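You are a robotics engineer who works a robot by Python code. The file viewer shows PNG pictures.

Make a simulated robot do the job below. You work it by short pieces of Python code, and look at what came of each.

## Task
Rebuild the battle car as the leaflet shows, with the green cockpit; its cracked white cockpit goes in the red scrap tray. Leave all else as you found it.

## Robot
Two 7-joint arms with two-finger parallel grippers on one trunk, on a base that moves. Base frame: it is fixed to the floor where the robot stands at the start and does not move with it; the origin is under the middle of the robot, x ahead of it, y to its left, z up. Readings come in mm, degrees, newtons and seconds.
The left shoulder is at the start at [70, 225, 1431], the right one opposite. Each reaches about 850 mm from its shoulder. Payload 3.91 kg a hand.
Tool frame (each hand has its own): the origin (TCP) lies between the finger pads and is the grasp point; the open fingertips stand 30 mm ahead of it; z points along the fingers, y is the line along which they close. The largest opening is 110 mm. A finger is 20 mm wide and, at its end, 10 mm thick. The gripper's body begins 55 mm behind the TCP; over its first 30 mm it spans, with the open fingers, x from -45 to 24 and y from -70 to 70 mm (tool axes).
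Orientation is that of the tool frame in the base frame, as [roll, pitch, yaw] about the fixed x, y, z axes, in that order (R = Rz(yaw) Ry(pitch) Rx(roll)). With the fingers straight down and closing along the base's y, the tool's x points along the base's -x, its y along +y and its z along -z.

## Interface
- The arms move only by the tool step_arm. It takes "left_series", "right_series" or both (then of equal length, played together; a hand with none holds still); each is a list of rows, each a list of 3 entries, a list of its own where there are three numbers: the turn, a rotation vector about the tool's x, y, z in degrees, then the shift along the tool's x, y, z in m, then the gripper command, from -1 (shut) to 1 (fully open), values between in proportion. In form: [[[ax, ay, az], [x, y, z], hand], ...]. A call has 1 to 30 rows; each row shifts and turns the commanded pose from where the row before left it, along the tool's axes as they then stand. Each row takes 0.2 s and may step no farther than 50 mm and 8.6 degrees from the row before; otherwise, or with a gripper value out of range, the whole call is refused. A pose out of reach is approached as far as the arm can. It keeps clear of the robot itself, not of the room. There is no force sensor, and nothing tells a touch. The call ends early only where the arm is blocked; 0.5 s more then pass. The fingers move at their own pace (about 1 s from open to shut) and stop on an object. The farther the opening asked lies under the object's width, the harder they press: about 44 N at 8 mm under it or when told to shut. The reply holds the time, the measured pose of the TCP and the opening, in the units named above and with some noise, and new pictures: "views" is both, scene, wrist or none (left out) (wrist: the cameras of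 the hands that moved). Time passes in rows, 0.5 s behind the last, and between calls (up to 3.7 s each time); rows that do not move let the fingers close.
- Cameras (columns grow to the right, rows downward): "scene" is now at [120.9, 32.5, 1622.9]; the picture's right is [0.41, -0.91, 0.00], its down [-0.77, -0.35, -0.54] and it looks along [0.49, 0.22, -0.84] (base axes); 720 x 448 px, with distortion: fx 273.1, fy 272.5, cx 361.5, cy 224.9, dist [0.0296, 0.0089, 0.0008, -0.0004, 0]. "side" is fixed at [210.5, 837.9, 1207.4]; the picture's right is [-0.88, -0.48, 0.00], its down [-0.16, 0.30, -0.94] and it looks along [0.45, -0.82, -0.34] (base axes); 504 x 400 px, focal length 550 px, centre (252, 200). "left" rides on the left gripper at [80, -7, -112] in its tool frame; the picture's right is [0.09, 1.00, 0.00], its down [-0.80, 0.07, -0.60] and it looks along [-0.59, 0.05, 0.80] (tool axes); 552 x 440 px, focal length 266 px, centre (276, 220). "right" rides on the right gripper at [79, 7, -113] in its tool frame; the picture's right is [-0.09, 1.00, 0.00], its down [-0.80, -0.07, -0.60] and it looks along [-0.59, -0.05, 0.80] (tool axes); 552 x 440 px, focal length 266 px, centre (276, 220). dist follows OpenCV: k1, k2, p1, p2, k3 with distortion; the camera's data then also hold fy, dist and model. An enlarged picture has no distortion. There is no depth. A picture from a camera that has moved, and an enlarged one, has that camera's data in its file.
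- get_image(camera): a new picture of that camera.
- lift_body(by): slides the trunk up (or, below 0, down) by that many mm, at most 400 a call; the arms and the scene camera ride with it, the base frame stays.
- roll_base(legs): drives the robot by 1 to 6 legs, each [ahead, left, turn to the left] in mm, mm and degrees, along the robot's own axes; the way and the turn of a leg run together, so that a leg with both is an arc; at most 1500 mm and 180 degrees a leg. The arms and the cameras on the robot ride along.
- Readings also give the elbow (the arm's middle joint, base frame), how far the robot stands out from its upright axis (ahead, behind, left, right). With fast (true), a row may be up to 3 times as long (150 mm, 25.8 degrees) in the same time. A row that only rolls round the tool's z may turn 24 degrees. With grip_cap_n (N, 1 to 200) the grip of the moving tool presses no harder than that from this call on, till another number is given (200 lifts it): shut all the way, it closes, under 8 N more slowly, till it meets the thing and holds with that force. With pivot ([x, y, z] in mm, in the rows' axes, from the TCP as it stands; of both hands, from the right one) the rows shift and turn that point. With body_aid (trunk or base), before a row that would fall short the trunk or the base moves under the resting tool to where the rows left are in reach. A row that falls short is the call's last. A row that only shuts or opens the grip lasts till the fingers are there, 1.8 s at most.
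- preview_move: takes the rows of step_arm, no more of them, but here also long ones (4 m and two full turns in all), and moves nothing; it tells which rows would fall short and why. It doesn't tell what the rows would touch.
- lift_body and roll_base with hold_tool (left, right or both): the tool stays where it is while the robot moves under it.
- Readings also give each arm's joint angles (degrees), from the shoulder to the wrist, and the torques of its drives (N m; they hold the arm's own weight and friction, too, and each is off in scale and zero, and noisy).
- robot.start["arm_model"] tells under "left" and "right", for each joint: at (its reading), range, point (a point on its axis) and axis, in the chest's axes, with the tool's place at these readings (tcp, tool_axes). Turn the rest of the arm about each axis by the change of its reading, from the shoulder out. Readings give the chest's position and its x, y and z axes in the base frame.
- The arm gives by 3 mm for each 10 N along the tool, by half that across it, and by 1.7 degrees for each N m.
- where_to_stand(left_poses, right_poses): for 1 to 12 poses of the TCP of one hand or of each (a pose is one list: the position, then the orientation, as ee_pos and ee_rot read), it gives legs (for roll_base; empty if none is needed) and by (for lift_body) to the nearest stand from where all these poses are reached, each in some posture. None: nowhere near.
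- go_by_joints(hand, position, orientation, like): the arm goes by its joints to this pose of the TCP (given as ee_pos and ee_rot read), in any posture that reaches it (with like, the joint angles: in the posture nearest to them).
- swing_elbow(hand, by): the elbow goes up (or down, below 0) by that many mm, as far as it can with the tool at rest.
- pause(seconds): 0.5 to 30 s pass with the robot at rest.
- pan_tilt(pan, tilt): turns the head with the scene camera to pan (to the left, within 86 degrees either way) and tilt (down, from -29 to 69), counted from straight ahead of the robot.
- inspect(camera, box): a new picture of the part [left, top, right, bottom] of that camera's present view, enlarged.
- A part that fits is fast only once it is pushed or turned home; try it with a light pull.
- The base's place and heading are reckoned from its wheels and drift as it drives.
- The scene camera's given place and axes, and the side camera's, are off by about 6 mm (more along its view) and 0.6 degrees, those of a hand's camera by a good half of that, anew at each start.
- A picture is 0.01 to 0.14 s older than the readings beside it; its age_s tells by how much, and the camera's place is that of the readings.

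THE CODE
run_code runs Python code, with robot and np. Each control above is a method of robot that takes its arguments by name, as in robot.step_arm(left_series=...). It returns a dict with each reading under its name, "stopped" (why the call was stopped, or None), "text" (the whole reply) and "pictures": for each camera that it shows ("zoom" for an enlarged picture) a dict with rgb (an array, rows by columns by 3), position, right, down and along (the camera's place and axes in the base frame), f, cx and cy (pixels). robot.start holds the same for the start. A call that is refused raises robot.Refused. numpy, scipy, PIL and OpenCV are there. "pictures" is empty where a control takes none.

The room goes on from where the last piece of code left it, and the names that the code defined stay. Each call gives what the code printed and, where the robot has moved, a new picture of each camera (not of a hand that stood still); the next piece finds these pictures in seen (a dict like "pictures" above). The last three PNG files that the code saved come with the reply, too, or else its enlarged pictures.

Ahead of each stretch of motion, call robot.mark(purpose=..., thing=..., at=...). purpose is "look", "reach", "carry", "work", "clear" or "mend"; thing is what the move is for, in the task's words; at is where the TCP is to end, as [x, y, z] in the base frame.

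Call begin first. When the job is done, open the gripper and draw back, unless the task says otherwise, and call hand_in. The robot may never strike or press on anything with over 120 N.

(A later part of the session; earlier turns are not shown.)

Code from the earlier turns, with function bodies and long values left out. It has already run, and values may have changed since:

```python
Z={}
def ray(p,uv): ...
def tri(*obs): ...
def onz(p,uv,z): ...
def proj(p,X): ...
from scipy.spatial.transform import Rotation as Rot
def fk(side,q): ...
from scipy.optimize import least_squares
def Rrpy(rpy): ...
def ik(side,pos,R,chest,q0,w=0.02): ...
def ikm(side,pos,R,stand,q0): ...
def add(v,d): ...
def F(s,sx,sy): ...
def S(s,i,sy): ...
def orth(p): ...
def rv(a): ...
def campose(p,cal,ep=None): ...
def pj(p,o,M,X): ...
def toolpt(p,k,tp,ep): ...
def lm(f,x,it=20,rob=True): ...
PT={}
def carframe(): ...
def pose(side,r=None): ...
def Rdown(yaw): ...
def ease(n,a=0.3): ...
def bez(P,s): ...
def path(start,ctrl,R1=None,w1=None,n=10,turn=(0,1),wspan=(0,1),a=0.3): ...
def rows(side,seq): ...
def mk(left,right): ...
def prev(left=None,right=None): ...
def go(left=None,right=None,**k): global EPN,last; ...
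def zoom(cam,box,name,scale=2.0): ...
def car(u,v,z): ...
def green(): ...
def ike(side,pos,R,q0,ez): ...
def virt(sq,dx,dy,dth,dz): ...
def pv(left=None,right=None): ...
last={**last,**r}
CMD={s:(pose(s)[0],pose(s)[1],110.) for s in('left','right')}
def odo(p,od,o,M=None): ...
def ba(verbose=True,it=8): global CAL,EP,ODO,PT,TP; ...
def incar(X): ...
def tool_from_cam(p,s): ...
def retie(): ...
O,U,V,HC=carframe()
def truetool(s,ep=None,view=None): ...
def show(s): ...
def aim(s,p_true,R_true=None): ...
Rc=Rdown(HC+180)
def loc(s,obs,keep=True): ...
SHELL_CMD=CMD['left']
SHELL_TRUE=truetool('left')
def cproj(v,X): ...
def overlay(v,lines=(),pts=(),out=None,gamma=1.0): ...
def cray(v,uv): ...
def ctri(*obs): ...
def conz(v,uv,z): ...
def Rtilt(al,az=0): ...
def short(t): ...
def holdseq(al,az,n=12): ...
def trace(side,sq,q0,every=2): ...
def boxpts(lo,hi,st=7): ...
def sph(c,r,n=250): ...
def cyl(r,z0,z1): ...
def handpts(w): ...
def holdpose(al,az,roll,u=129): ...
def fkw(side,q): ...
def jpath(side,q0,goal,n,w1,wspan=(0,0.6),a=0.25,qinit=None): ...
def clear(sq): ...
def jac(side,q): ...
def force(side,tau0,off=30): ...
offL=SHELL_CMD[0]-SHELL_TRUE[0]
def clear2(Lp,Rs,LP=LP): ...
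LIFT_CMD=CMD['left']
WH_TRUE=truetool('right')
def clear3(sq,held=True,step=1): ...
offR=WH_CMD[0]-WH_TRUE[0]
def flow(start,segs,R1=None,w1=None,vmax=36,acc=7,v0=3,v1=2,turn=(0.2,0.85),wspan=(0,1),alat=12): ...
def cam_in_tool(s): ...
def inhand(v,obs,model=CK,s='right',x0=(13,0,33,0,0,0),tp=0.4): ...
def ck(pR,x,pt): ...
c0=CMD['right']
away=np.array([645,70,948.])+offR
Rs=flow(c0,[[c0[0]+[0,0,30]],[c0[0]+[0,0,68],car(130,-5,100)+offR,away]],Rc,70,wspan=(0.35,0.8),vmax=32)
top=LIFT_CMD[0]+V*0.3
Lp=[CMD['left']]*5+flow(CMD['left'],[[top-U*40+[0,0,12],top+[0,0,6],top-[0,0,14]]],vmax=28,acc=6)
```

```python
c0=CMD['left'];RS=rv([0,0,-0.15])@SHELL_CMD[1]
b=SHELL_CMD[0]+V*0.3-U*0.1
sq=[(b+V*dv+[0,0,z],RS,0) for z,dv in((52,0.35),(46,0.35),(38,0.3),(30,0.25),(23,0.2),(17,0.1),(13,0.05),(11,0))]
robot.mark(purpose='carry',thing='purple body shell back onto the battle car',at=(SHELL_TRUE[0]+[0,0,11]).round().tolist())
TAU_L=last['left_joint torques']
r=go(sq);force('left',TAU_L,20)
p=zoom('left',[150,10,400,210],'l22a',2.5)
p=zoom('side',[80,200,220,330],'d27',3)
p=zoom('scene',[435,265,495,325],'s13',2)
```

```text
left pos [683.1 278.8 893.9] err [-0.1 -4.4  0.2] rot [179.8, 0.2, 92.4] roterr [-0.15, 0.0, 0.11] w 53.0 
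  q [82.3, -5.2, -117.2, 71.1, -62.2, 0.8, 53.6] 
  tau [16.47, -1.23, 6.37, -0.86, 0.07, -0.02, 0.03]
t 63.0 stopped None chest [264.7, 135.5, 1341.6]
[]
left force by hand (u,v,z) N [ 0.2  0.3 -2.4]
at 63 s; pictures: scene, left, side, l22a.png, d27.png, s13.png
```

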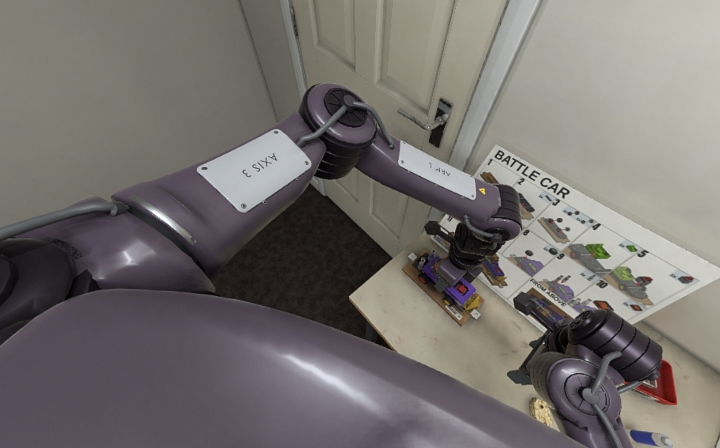

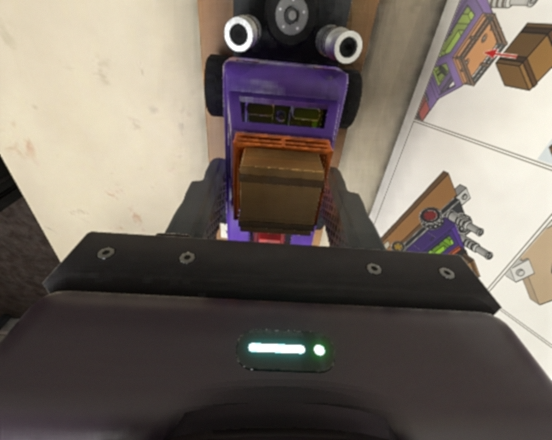

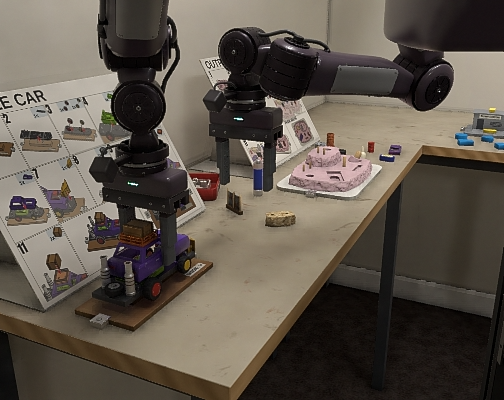

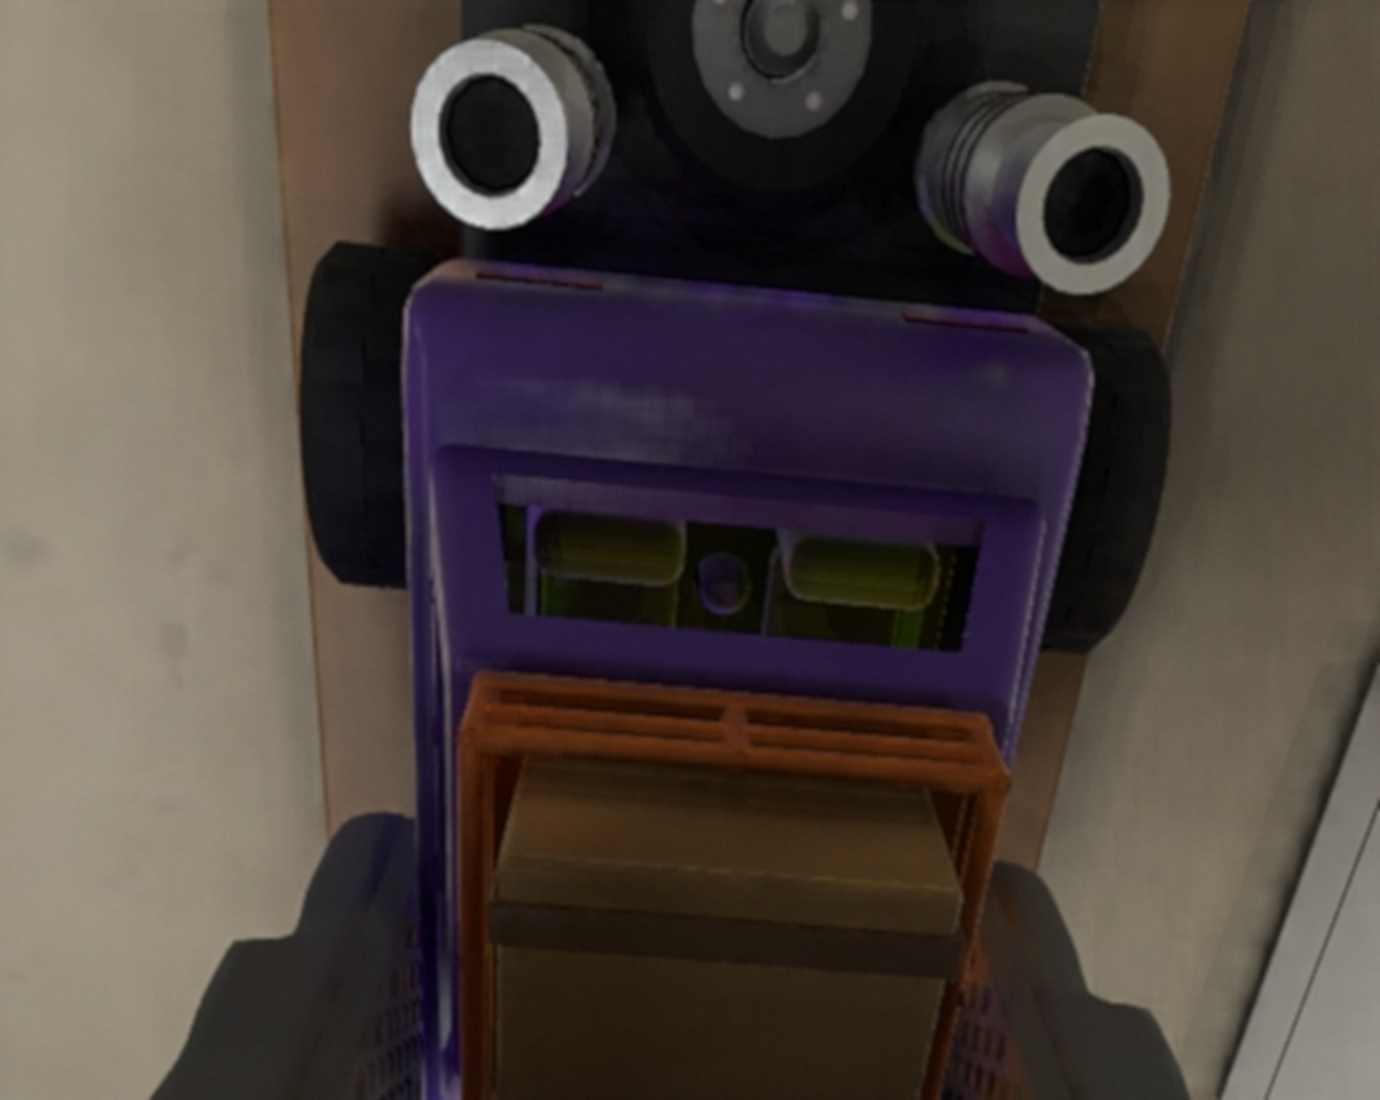

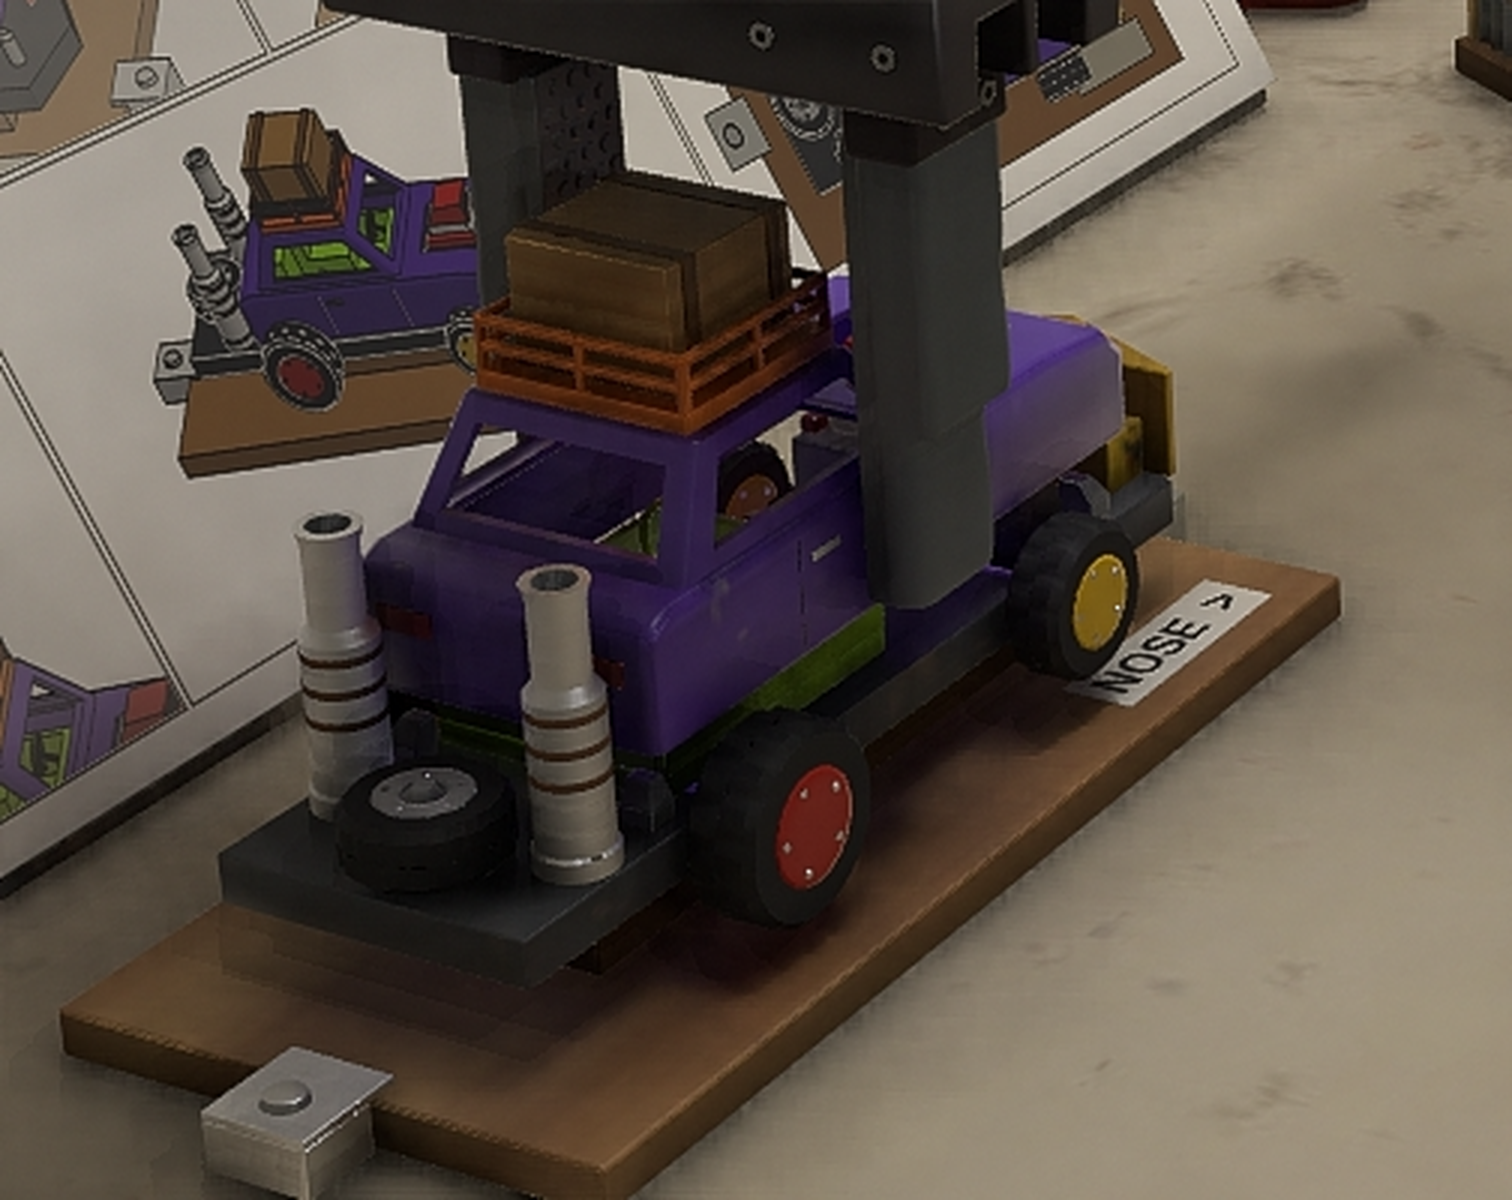

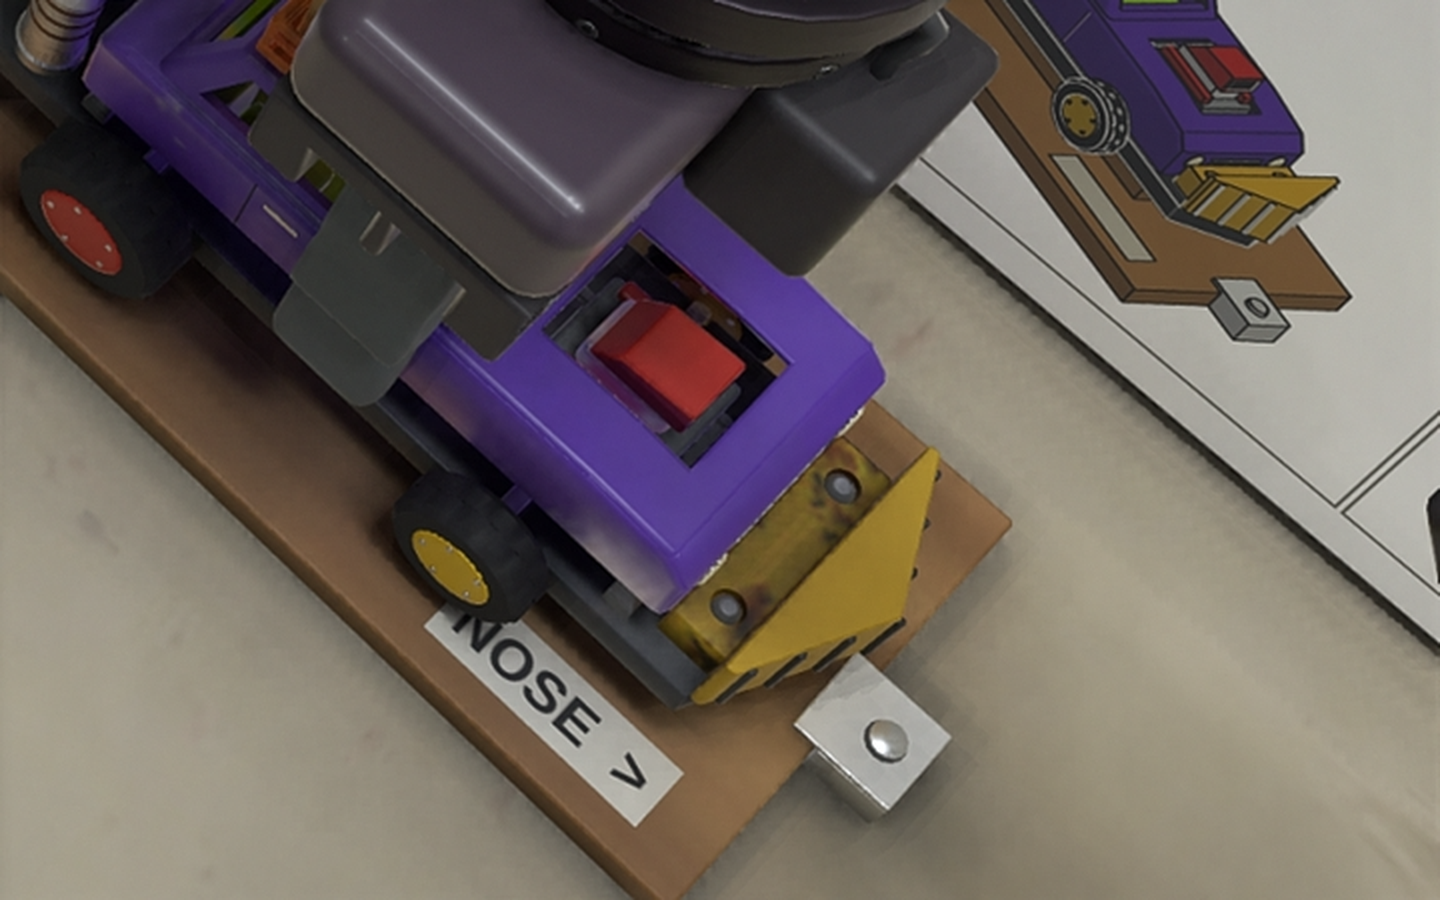

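```python
loc('left',{'l22a':dict(exh_n3=(490,130),exh_f3=(1092,204),spare3=(781,30)),'d27':{S('left',0,-1):(761,35),S('left',1,-1):(883,57)}},keep=False)
def rel(v,obs):
    # chassis offset seen from the hand camera alone (tilt fixed), car axes
    o,M=cam_in_tool('left')
    def f(x):
        R=rv([0,0,x[3]])@SHELL_TRUE[1];p=SHELL_TRUE[0]+U*x[0]+V*x[1]+[0,0,x[2]]
        return np.concatenate([pj(Z[v],p+R@o,R@M,PT[k])-uv for k,uv in obs.items()])
    so=least_squares(f,np.zeros(4));print(v,so.x.round(2).tolist(),np.abs(so.fun).max().round(1));return so.x
a=rel('l4a',dict(exh_n=(449,155),exh_f=(1117,228),spare=(775,38)))
b_=rel('l8a',dict(exh_n=(468,162),exh_f=(1092,228),spare=(770,47)))
c=rel('l22a',dict(exh_n=(490,130),exh_f=(1092,204),spare=(781,30)))
print('hand now against seated, at the rear landmarks',(c-a).round(2).tolist())
```

```text
offset [-1.31, -0.17, -0.16, -0.01, 0.06, 0.35] res [('exh_n3', [-2.0, 6.0]), ('exh_f3', [-1.0, -2.0]), ('spare3', [2.0, -1.0]), (('S', 0, -1), [1.0, 0.0]), (('S', 1, -1), [2.0, -0.0])]
left TCP in car frame [90.7, -0.17, 45.93] tilt (about u, v, z) [0.0, -0.24, 0.05] world [682.6 279.  895.6]
l4a [-0.05, 0.17, -0.07, 0.2] 1.2
l8a [-0.56, -0.27, 7.08, -0.01] 2.9
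l22a [0.77, -0.18, 12.02, 0.75] 2.6
hand now against seated, at the rear landmarks [0.82, -0.34, 12.09, 0.55]
at 63 s; pictures: none, as the robot has not moved
```

```python
c0=CMD['left'];b=c0[0]-U*0.8+V*0.2;RS=rv([0,0,-0.4])@c0[1];TAU_L=last['left_joint torques']
sq=[(b-[0,0,z],RS,0) for z in(1,2.5,4.5,6.5,8.5,10.5,12.3,13.8,15,16)]
robot.mark(purpose='work',thing='purple body shell onto its lugs',at=SHELL_TRUE[0].round().tolist())
r=go(sq);force('left',TAU_L,20)
p=zoom('left',[150,10,400,210],'l23a',2.5)
p=zoom('side',[80,200,220,330],'d28',3)
```

```text
left pos [682.3 281.2 882.4] err [-1.1 -2.8  4.7] rot [179.9, -0.2, 92.0] roterr [0.25, 0.12, 0.11] w 53.0 
  q [80.8, -6.1, -118.3, 68.6, -61.3, 0.8, 52.0] 
  tau [12.59, 0.07, 4.1, -0.38, 0.19, -0.11, -0.01]
t 65.1 stopped None chest [264.8, 135.4, 1341.4]
[]
left force by hand (u,v,z) N [  0.1   0.4 -10.5]
at 65 s; pictures: scene, left, side, l23a.png, d28.png
```

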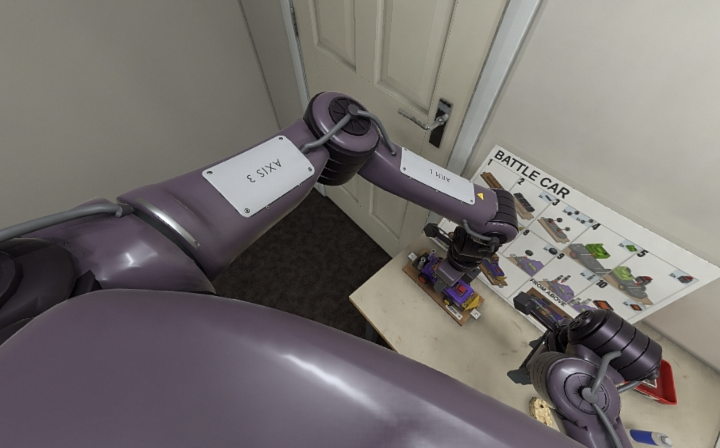

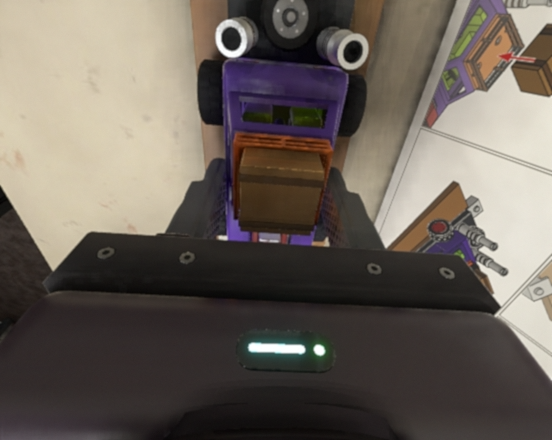

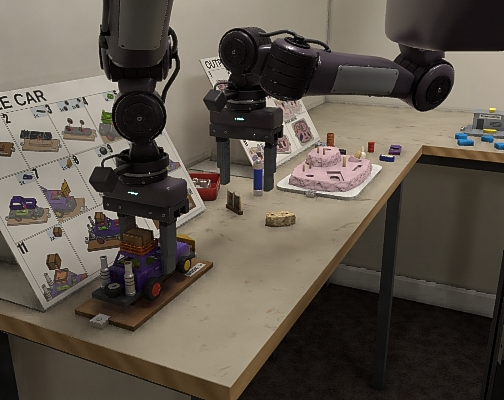

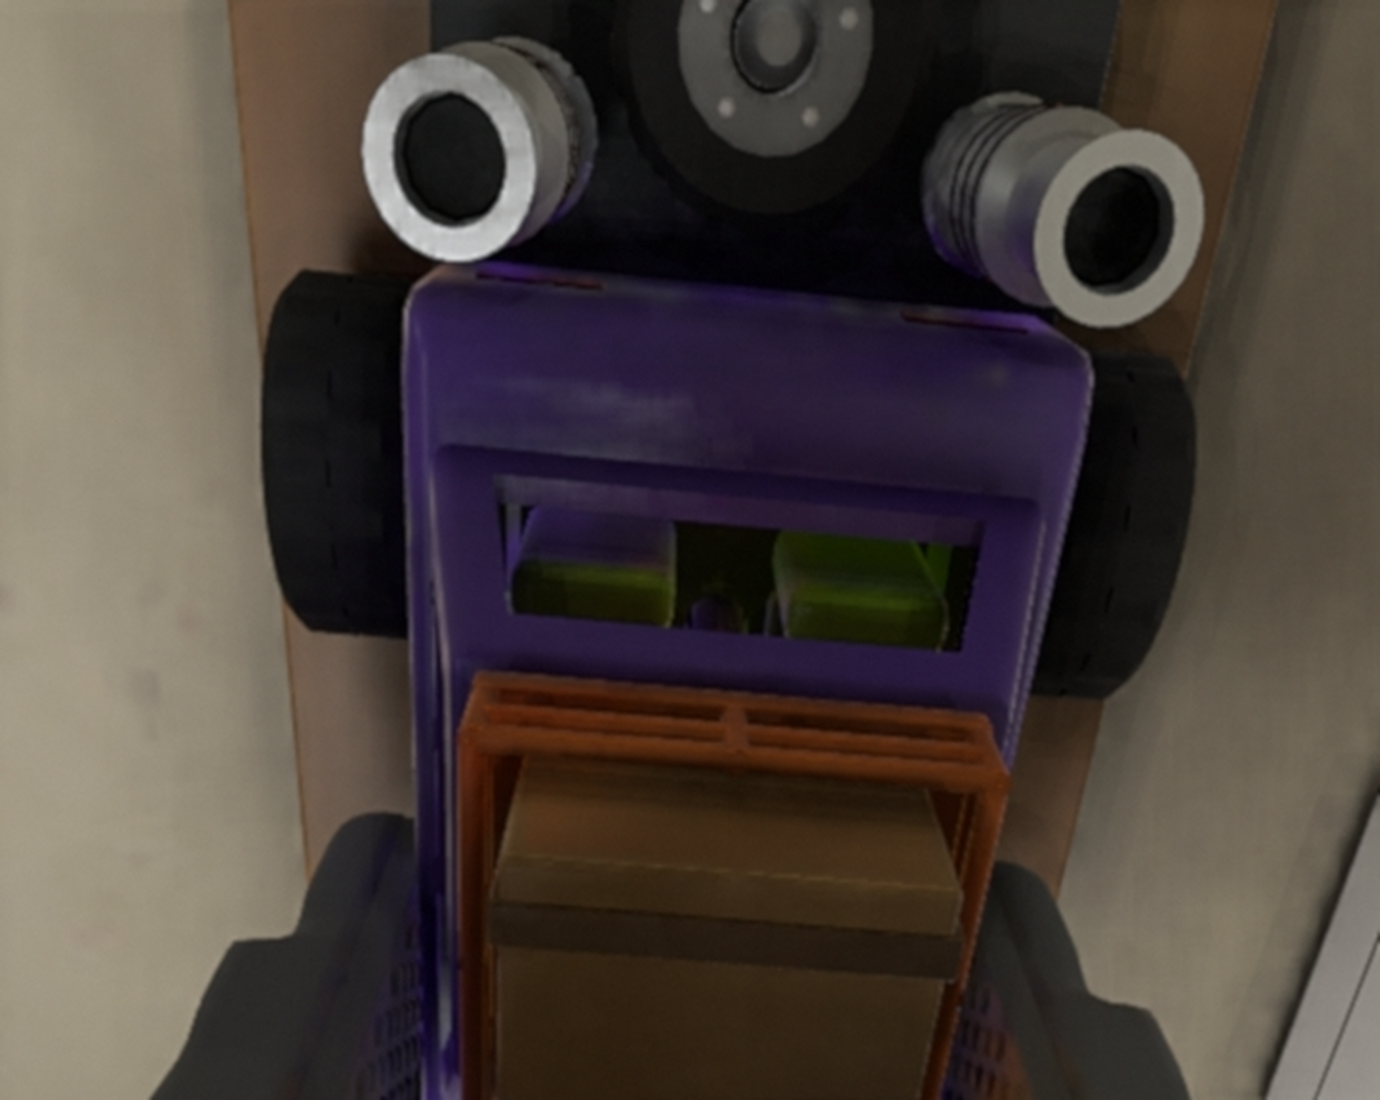

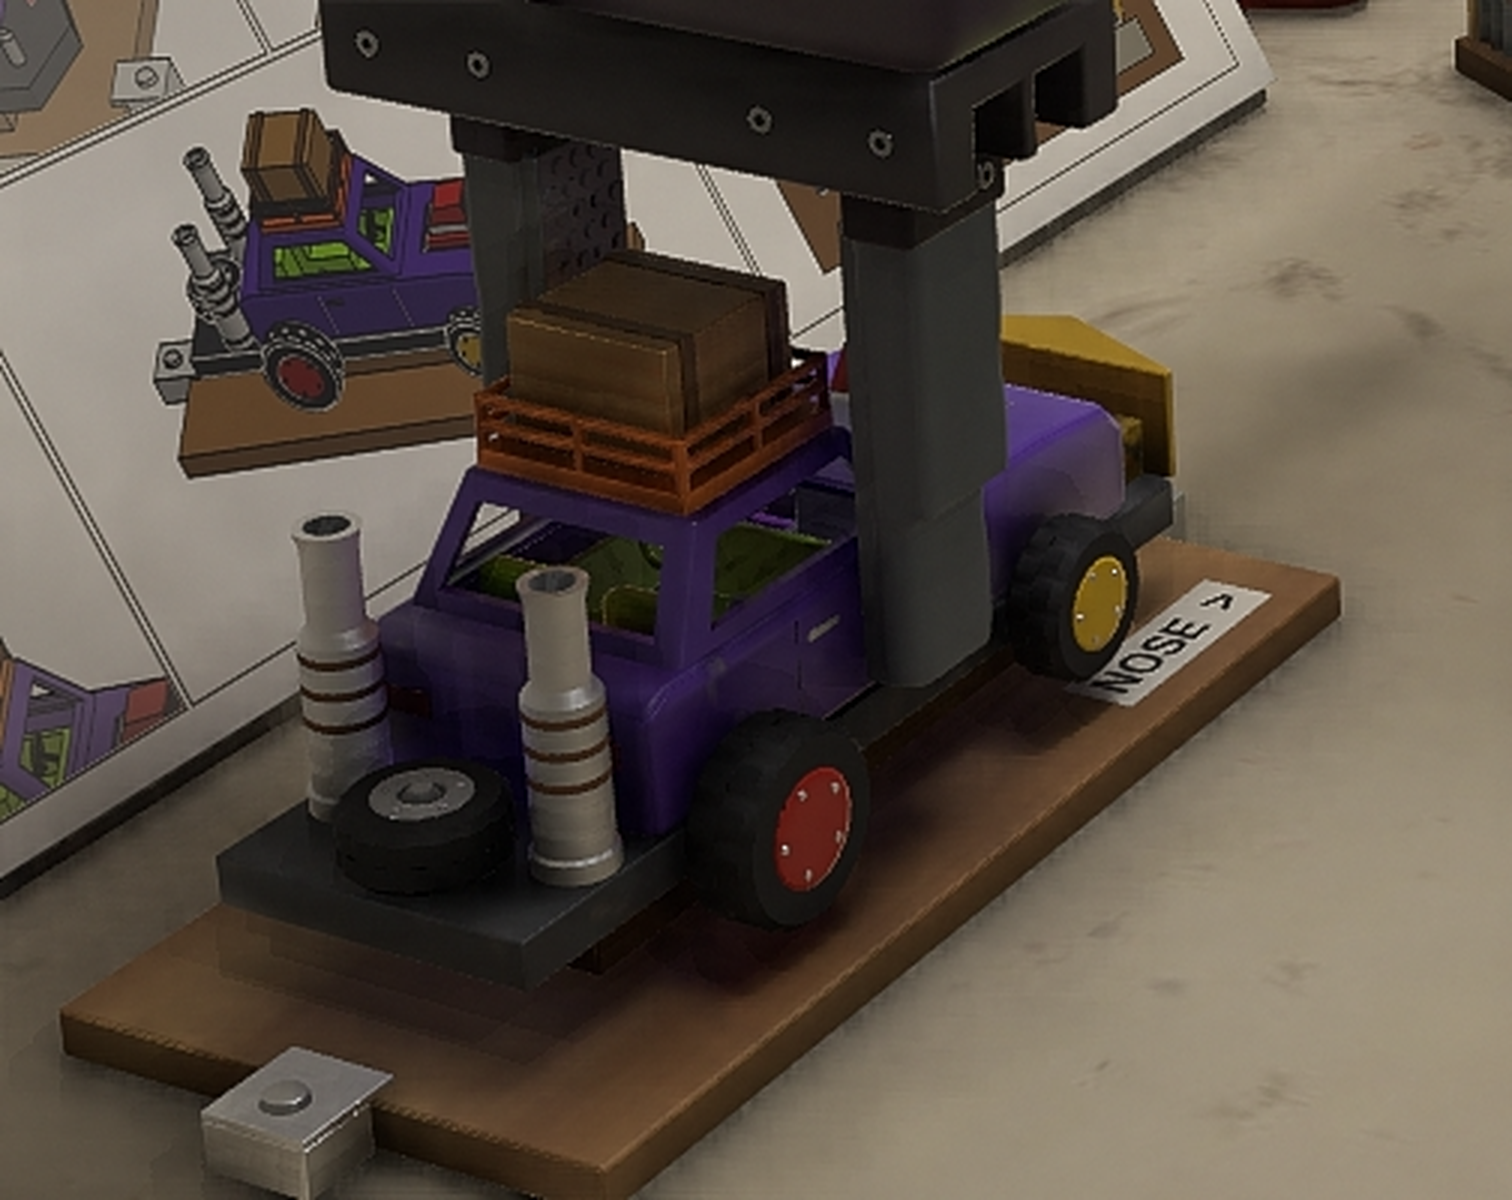

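```python
c0=CMD['left'];N0=c0[0].copy();N0[2]=SHELL_CMD[0][2]
robot.mark(purpose='work',thing='purple body shell, light pull to check its hold',at=(SHELL_TRUE[0]+[0,0,3]).round().tolist())
r=go([(N0+[0,0,z],c0[1],0) for z in(-2.5,0,1.8,3)]);force('left',TAU_L,20)
p=zoom('left',[150,10,400,210],'l24a',2.5)
p=zoom('side',[80,200,220,330],'d29',3)
```

```text
left pos [683.  281.7 886.2] err [-0.4 -2.3  0.5] rot [179.9, 0.1, 92.0] roterr [-0.05, 0.11, 0.11] w 53.0 
  q [81.2, -5.5, -117.8, 69.7, -61.5, 0.6, 52.3] 
  tau [17.21, -1.36, 6.69, -0.77, -0.02, 0.18, 0.04]
t 66.1 stopped None chest [265.7, 137.0, 1342.8]
[]
left force by hand (u,v,z) N [ 0.  -0.7  2.3]
at 66 s; pictures: scene, left, side, l24a.png, d29.png
```

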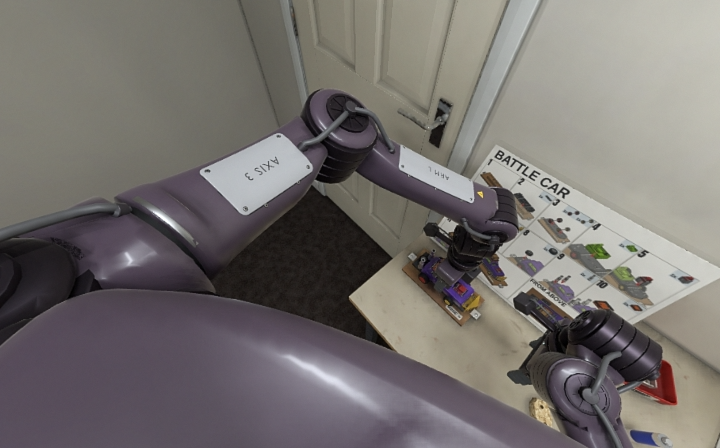

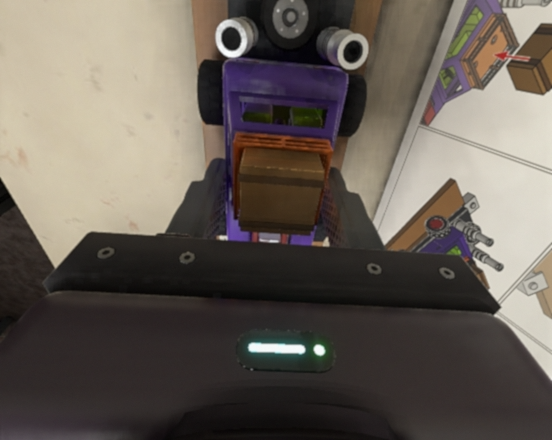

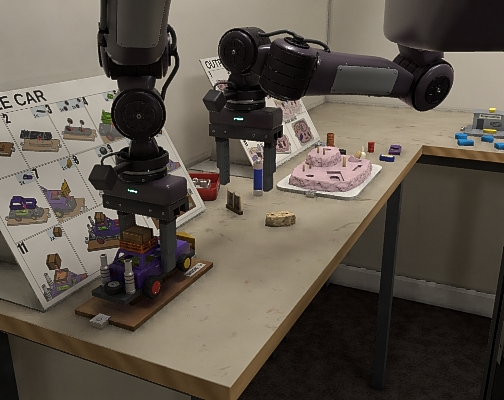

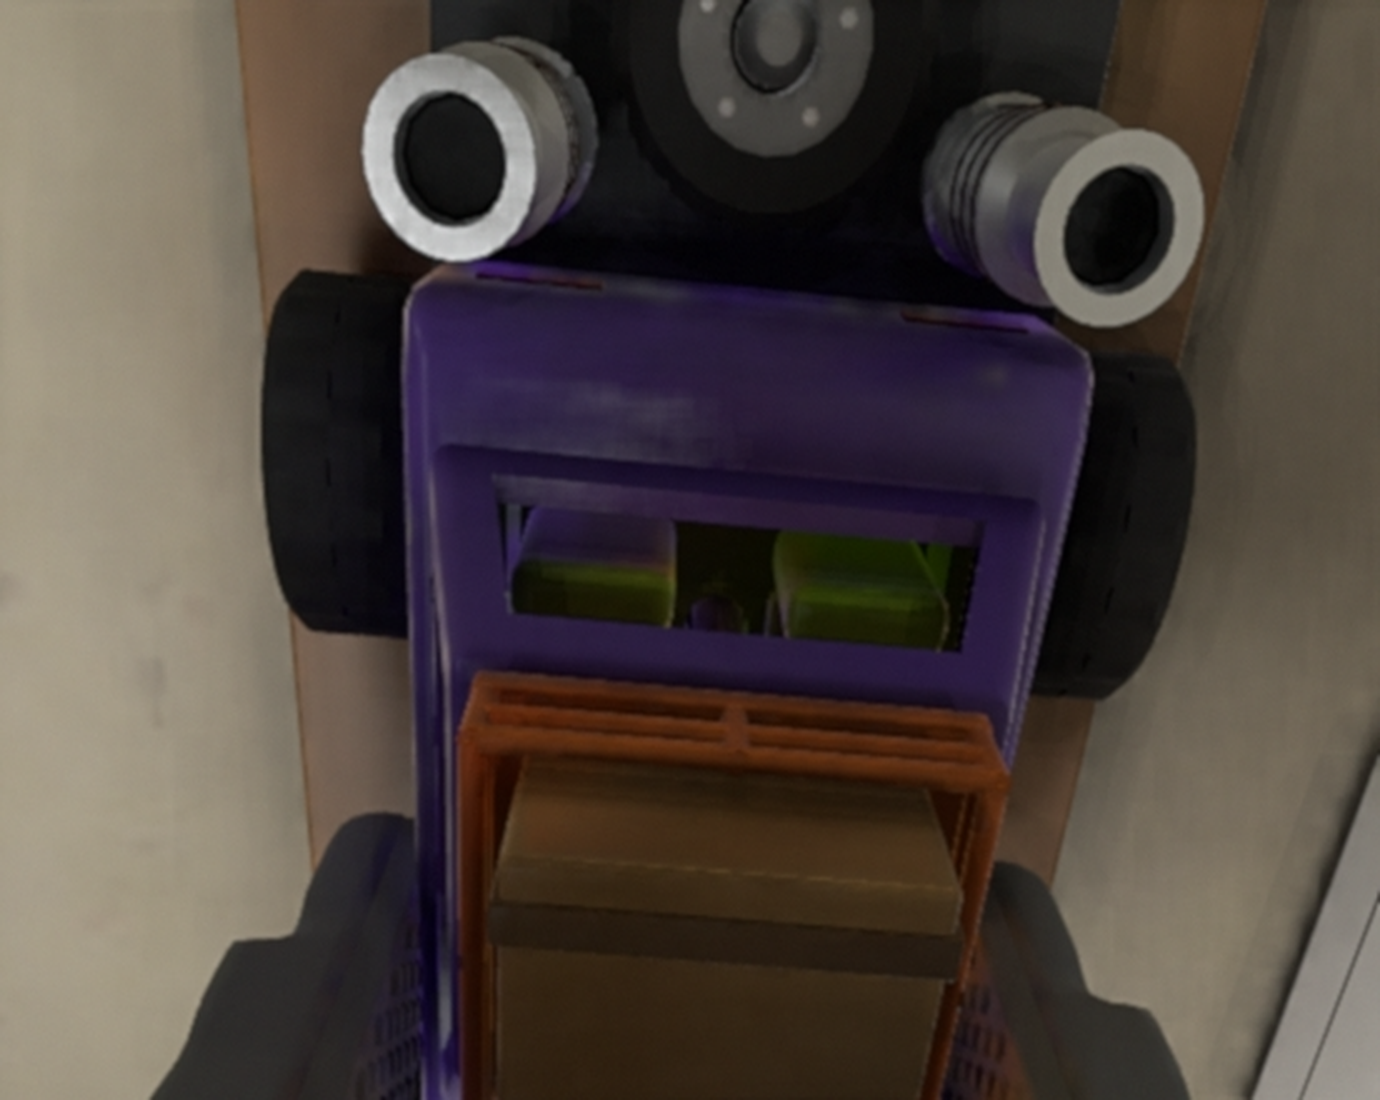

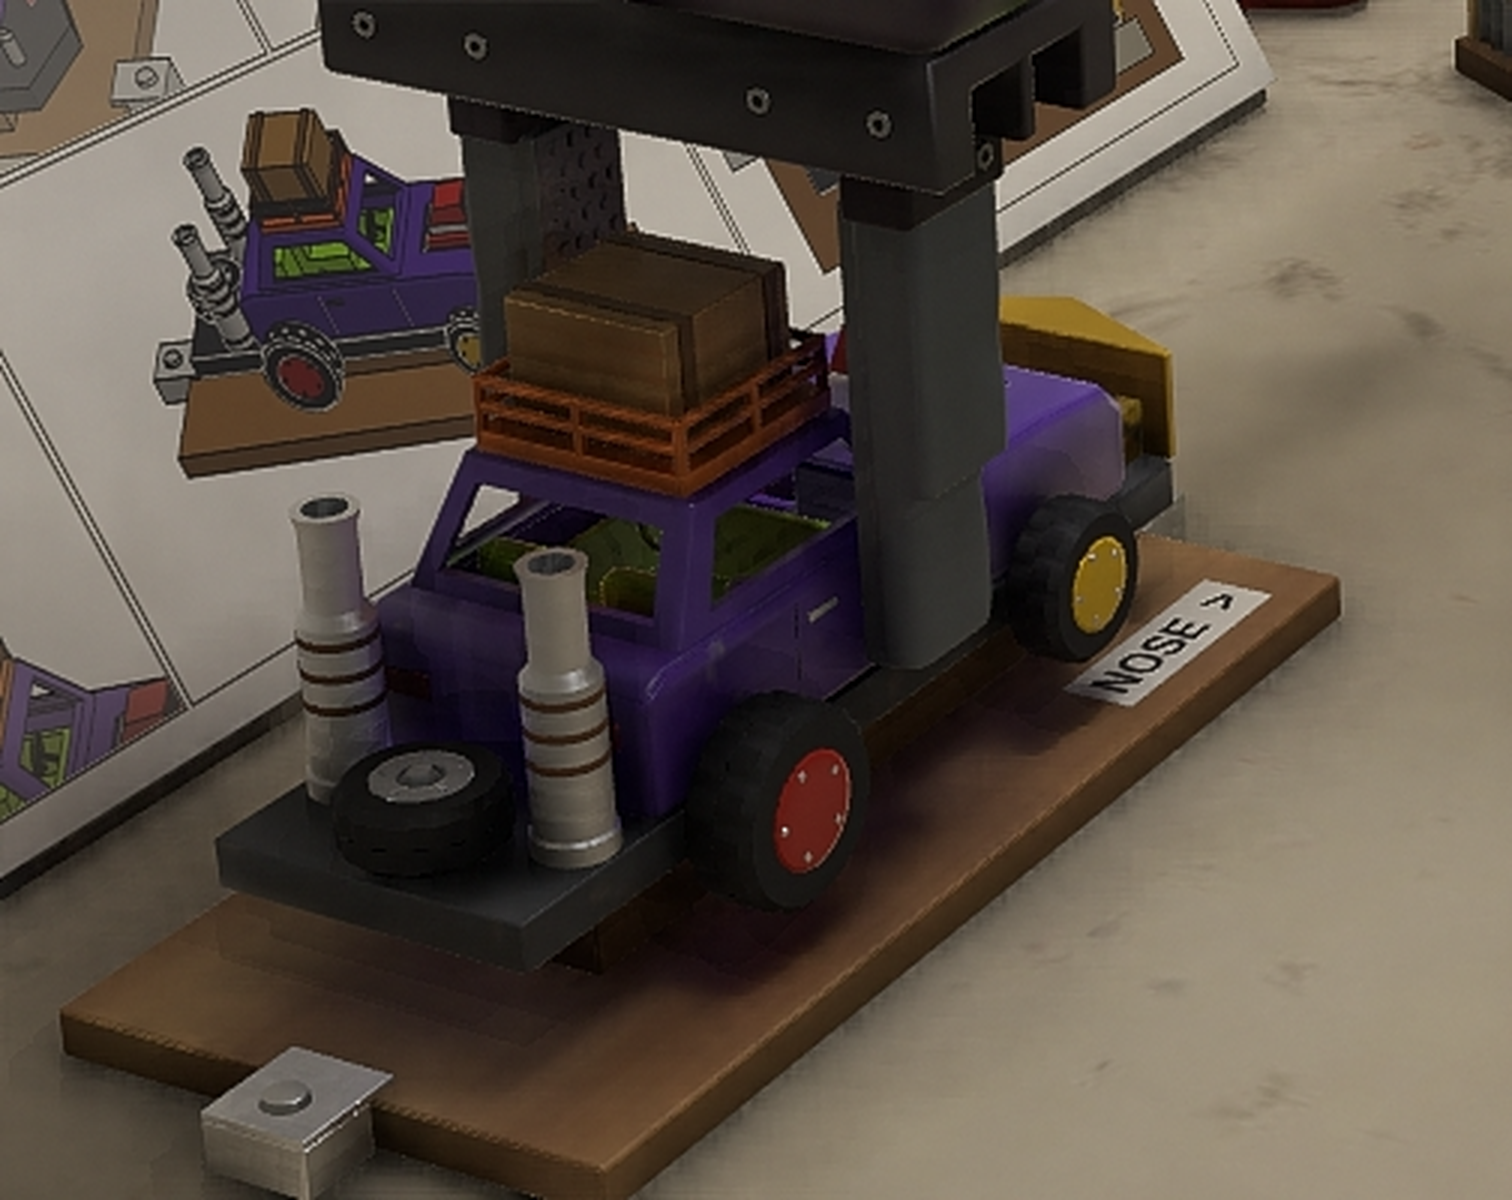

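```python
c0=CMD['left'];Rb_=rv([0,0,0.35])@c0[1];b=N0-V*0.25+U*0.3
robot.mark(purpose='carry',thing='battle car down onto its stand',at=SHELL_TRUE[0].round().tolist())
r=go([(b+[0,0,z],Rb_,0) for z in(1.5,0,-1.2,-1.6)]);force('left',TAU_L,20)
c0=CMD['left'];end=np.array([590,450,1000.])
op=[(c0[0],c0[1],76)]*3
Lp=op+flow(op[-1],[[c0[0]+[0,0,45]],[c0[0]+[0,0,105],end+[40,-80,0],end]],None,110,wspan=(0.4,0.85),vmax=34)
n=len(Lp);cr=CMD['right'];Rs=[(cr[0],cr[1],70+40*np.clip((i-6)/6,0,1)) for i in range(n)]
t=pv(Lp,Rs);print(t,n)
if 'every row' in t:
    robot.mark(purpose='clear',thing='battle car',at=end.tolist())
    r=go(Lp,Rs)
    p=zoom('side',[72,215,222,335],'d30',3)
    p=zoom('scene',[400,245,490,330],'s14',2)
    p=zoom('scene',[520,320,700,448],'s15',2)
```

```text
left pos [682.3 280.5 881.4] err [-0.8 -3.2  0.3] rot [180.0, -0.2, 92.1] roterr [0.24, 0.22, -0.14] w 53.0 
  q [80.8, -5.9, -118.1, 69.1, -61.4, 0.5, 52.2] 
  tau [16.08, -1.02, 6.42, -0.12, 0.33, 0.36, -0.02]
t 67.0 stopped None chest [265.5, 136.8, 1342.9]
[]
left force by hand (u,v,z) N [ 1.2 -0.7 -0.6]
every row is in reach 17
left pos [ 589.7  446.8 1001.7] err [-0.3 -3.2  1.7] rot [179.7, 0.1, 92.1] roterr [-0.04, -0.09, -0.14] w 109.9 
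  q [98.5, 33.1, -115.4, 107.2, -67.8, 0.4, 47.6] 
  tau [15.09, -0.53, 6.91, -0.66, 0.11, 0.01, 0.05]
right pos [643.7  70.6 948.3] err [-1.9 -1.3  1.6] rot [179.8, -0.3, 92.8] roterr [0.31, -0.19, -0.01] w 110.0 
  q [-18.3, 26.9, -21.8, 129.1, 57.8, -109.3, 88.7] 
  tau [3.23, 2.35, 2.39, 7.06, -0.04, 0.02, 0.0]
t 72.1 stopped None chest [263.6, 137.2, 1342.4]
[]
at 72 s; pictures: scene, right, left, side, d30.png, s14.png, s15.png
```

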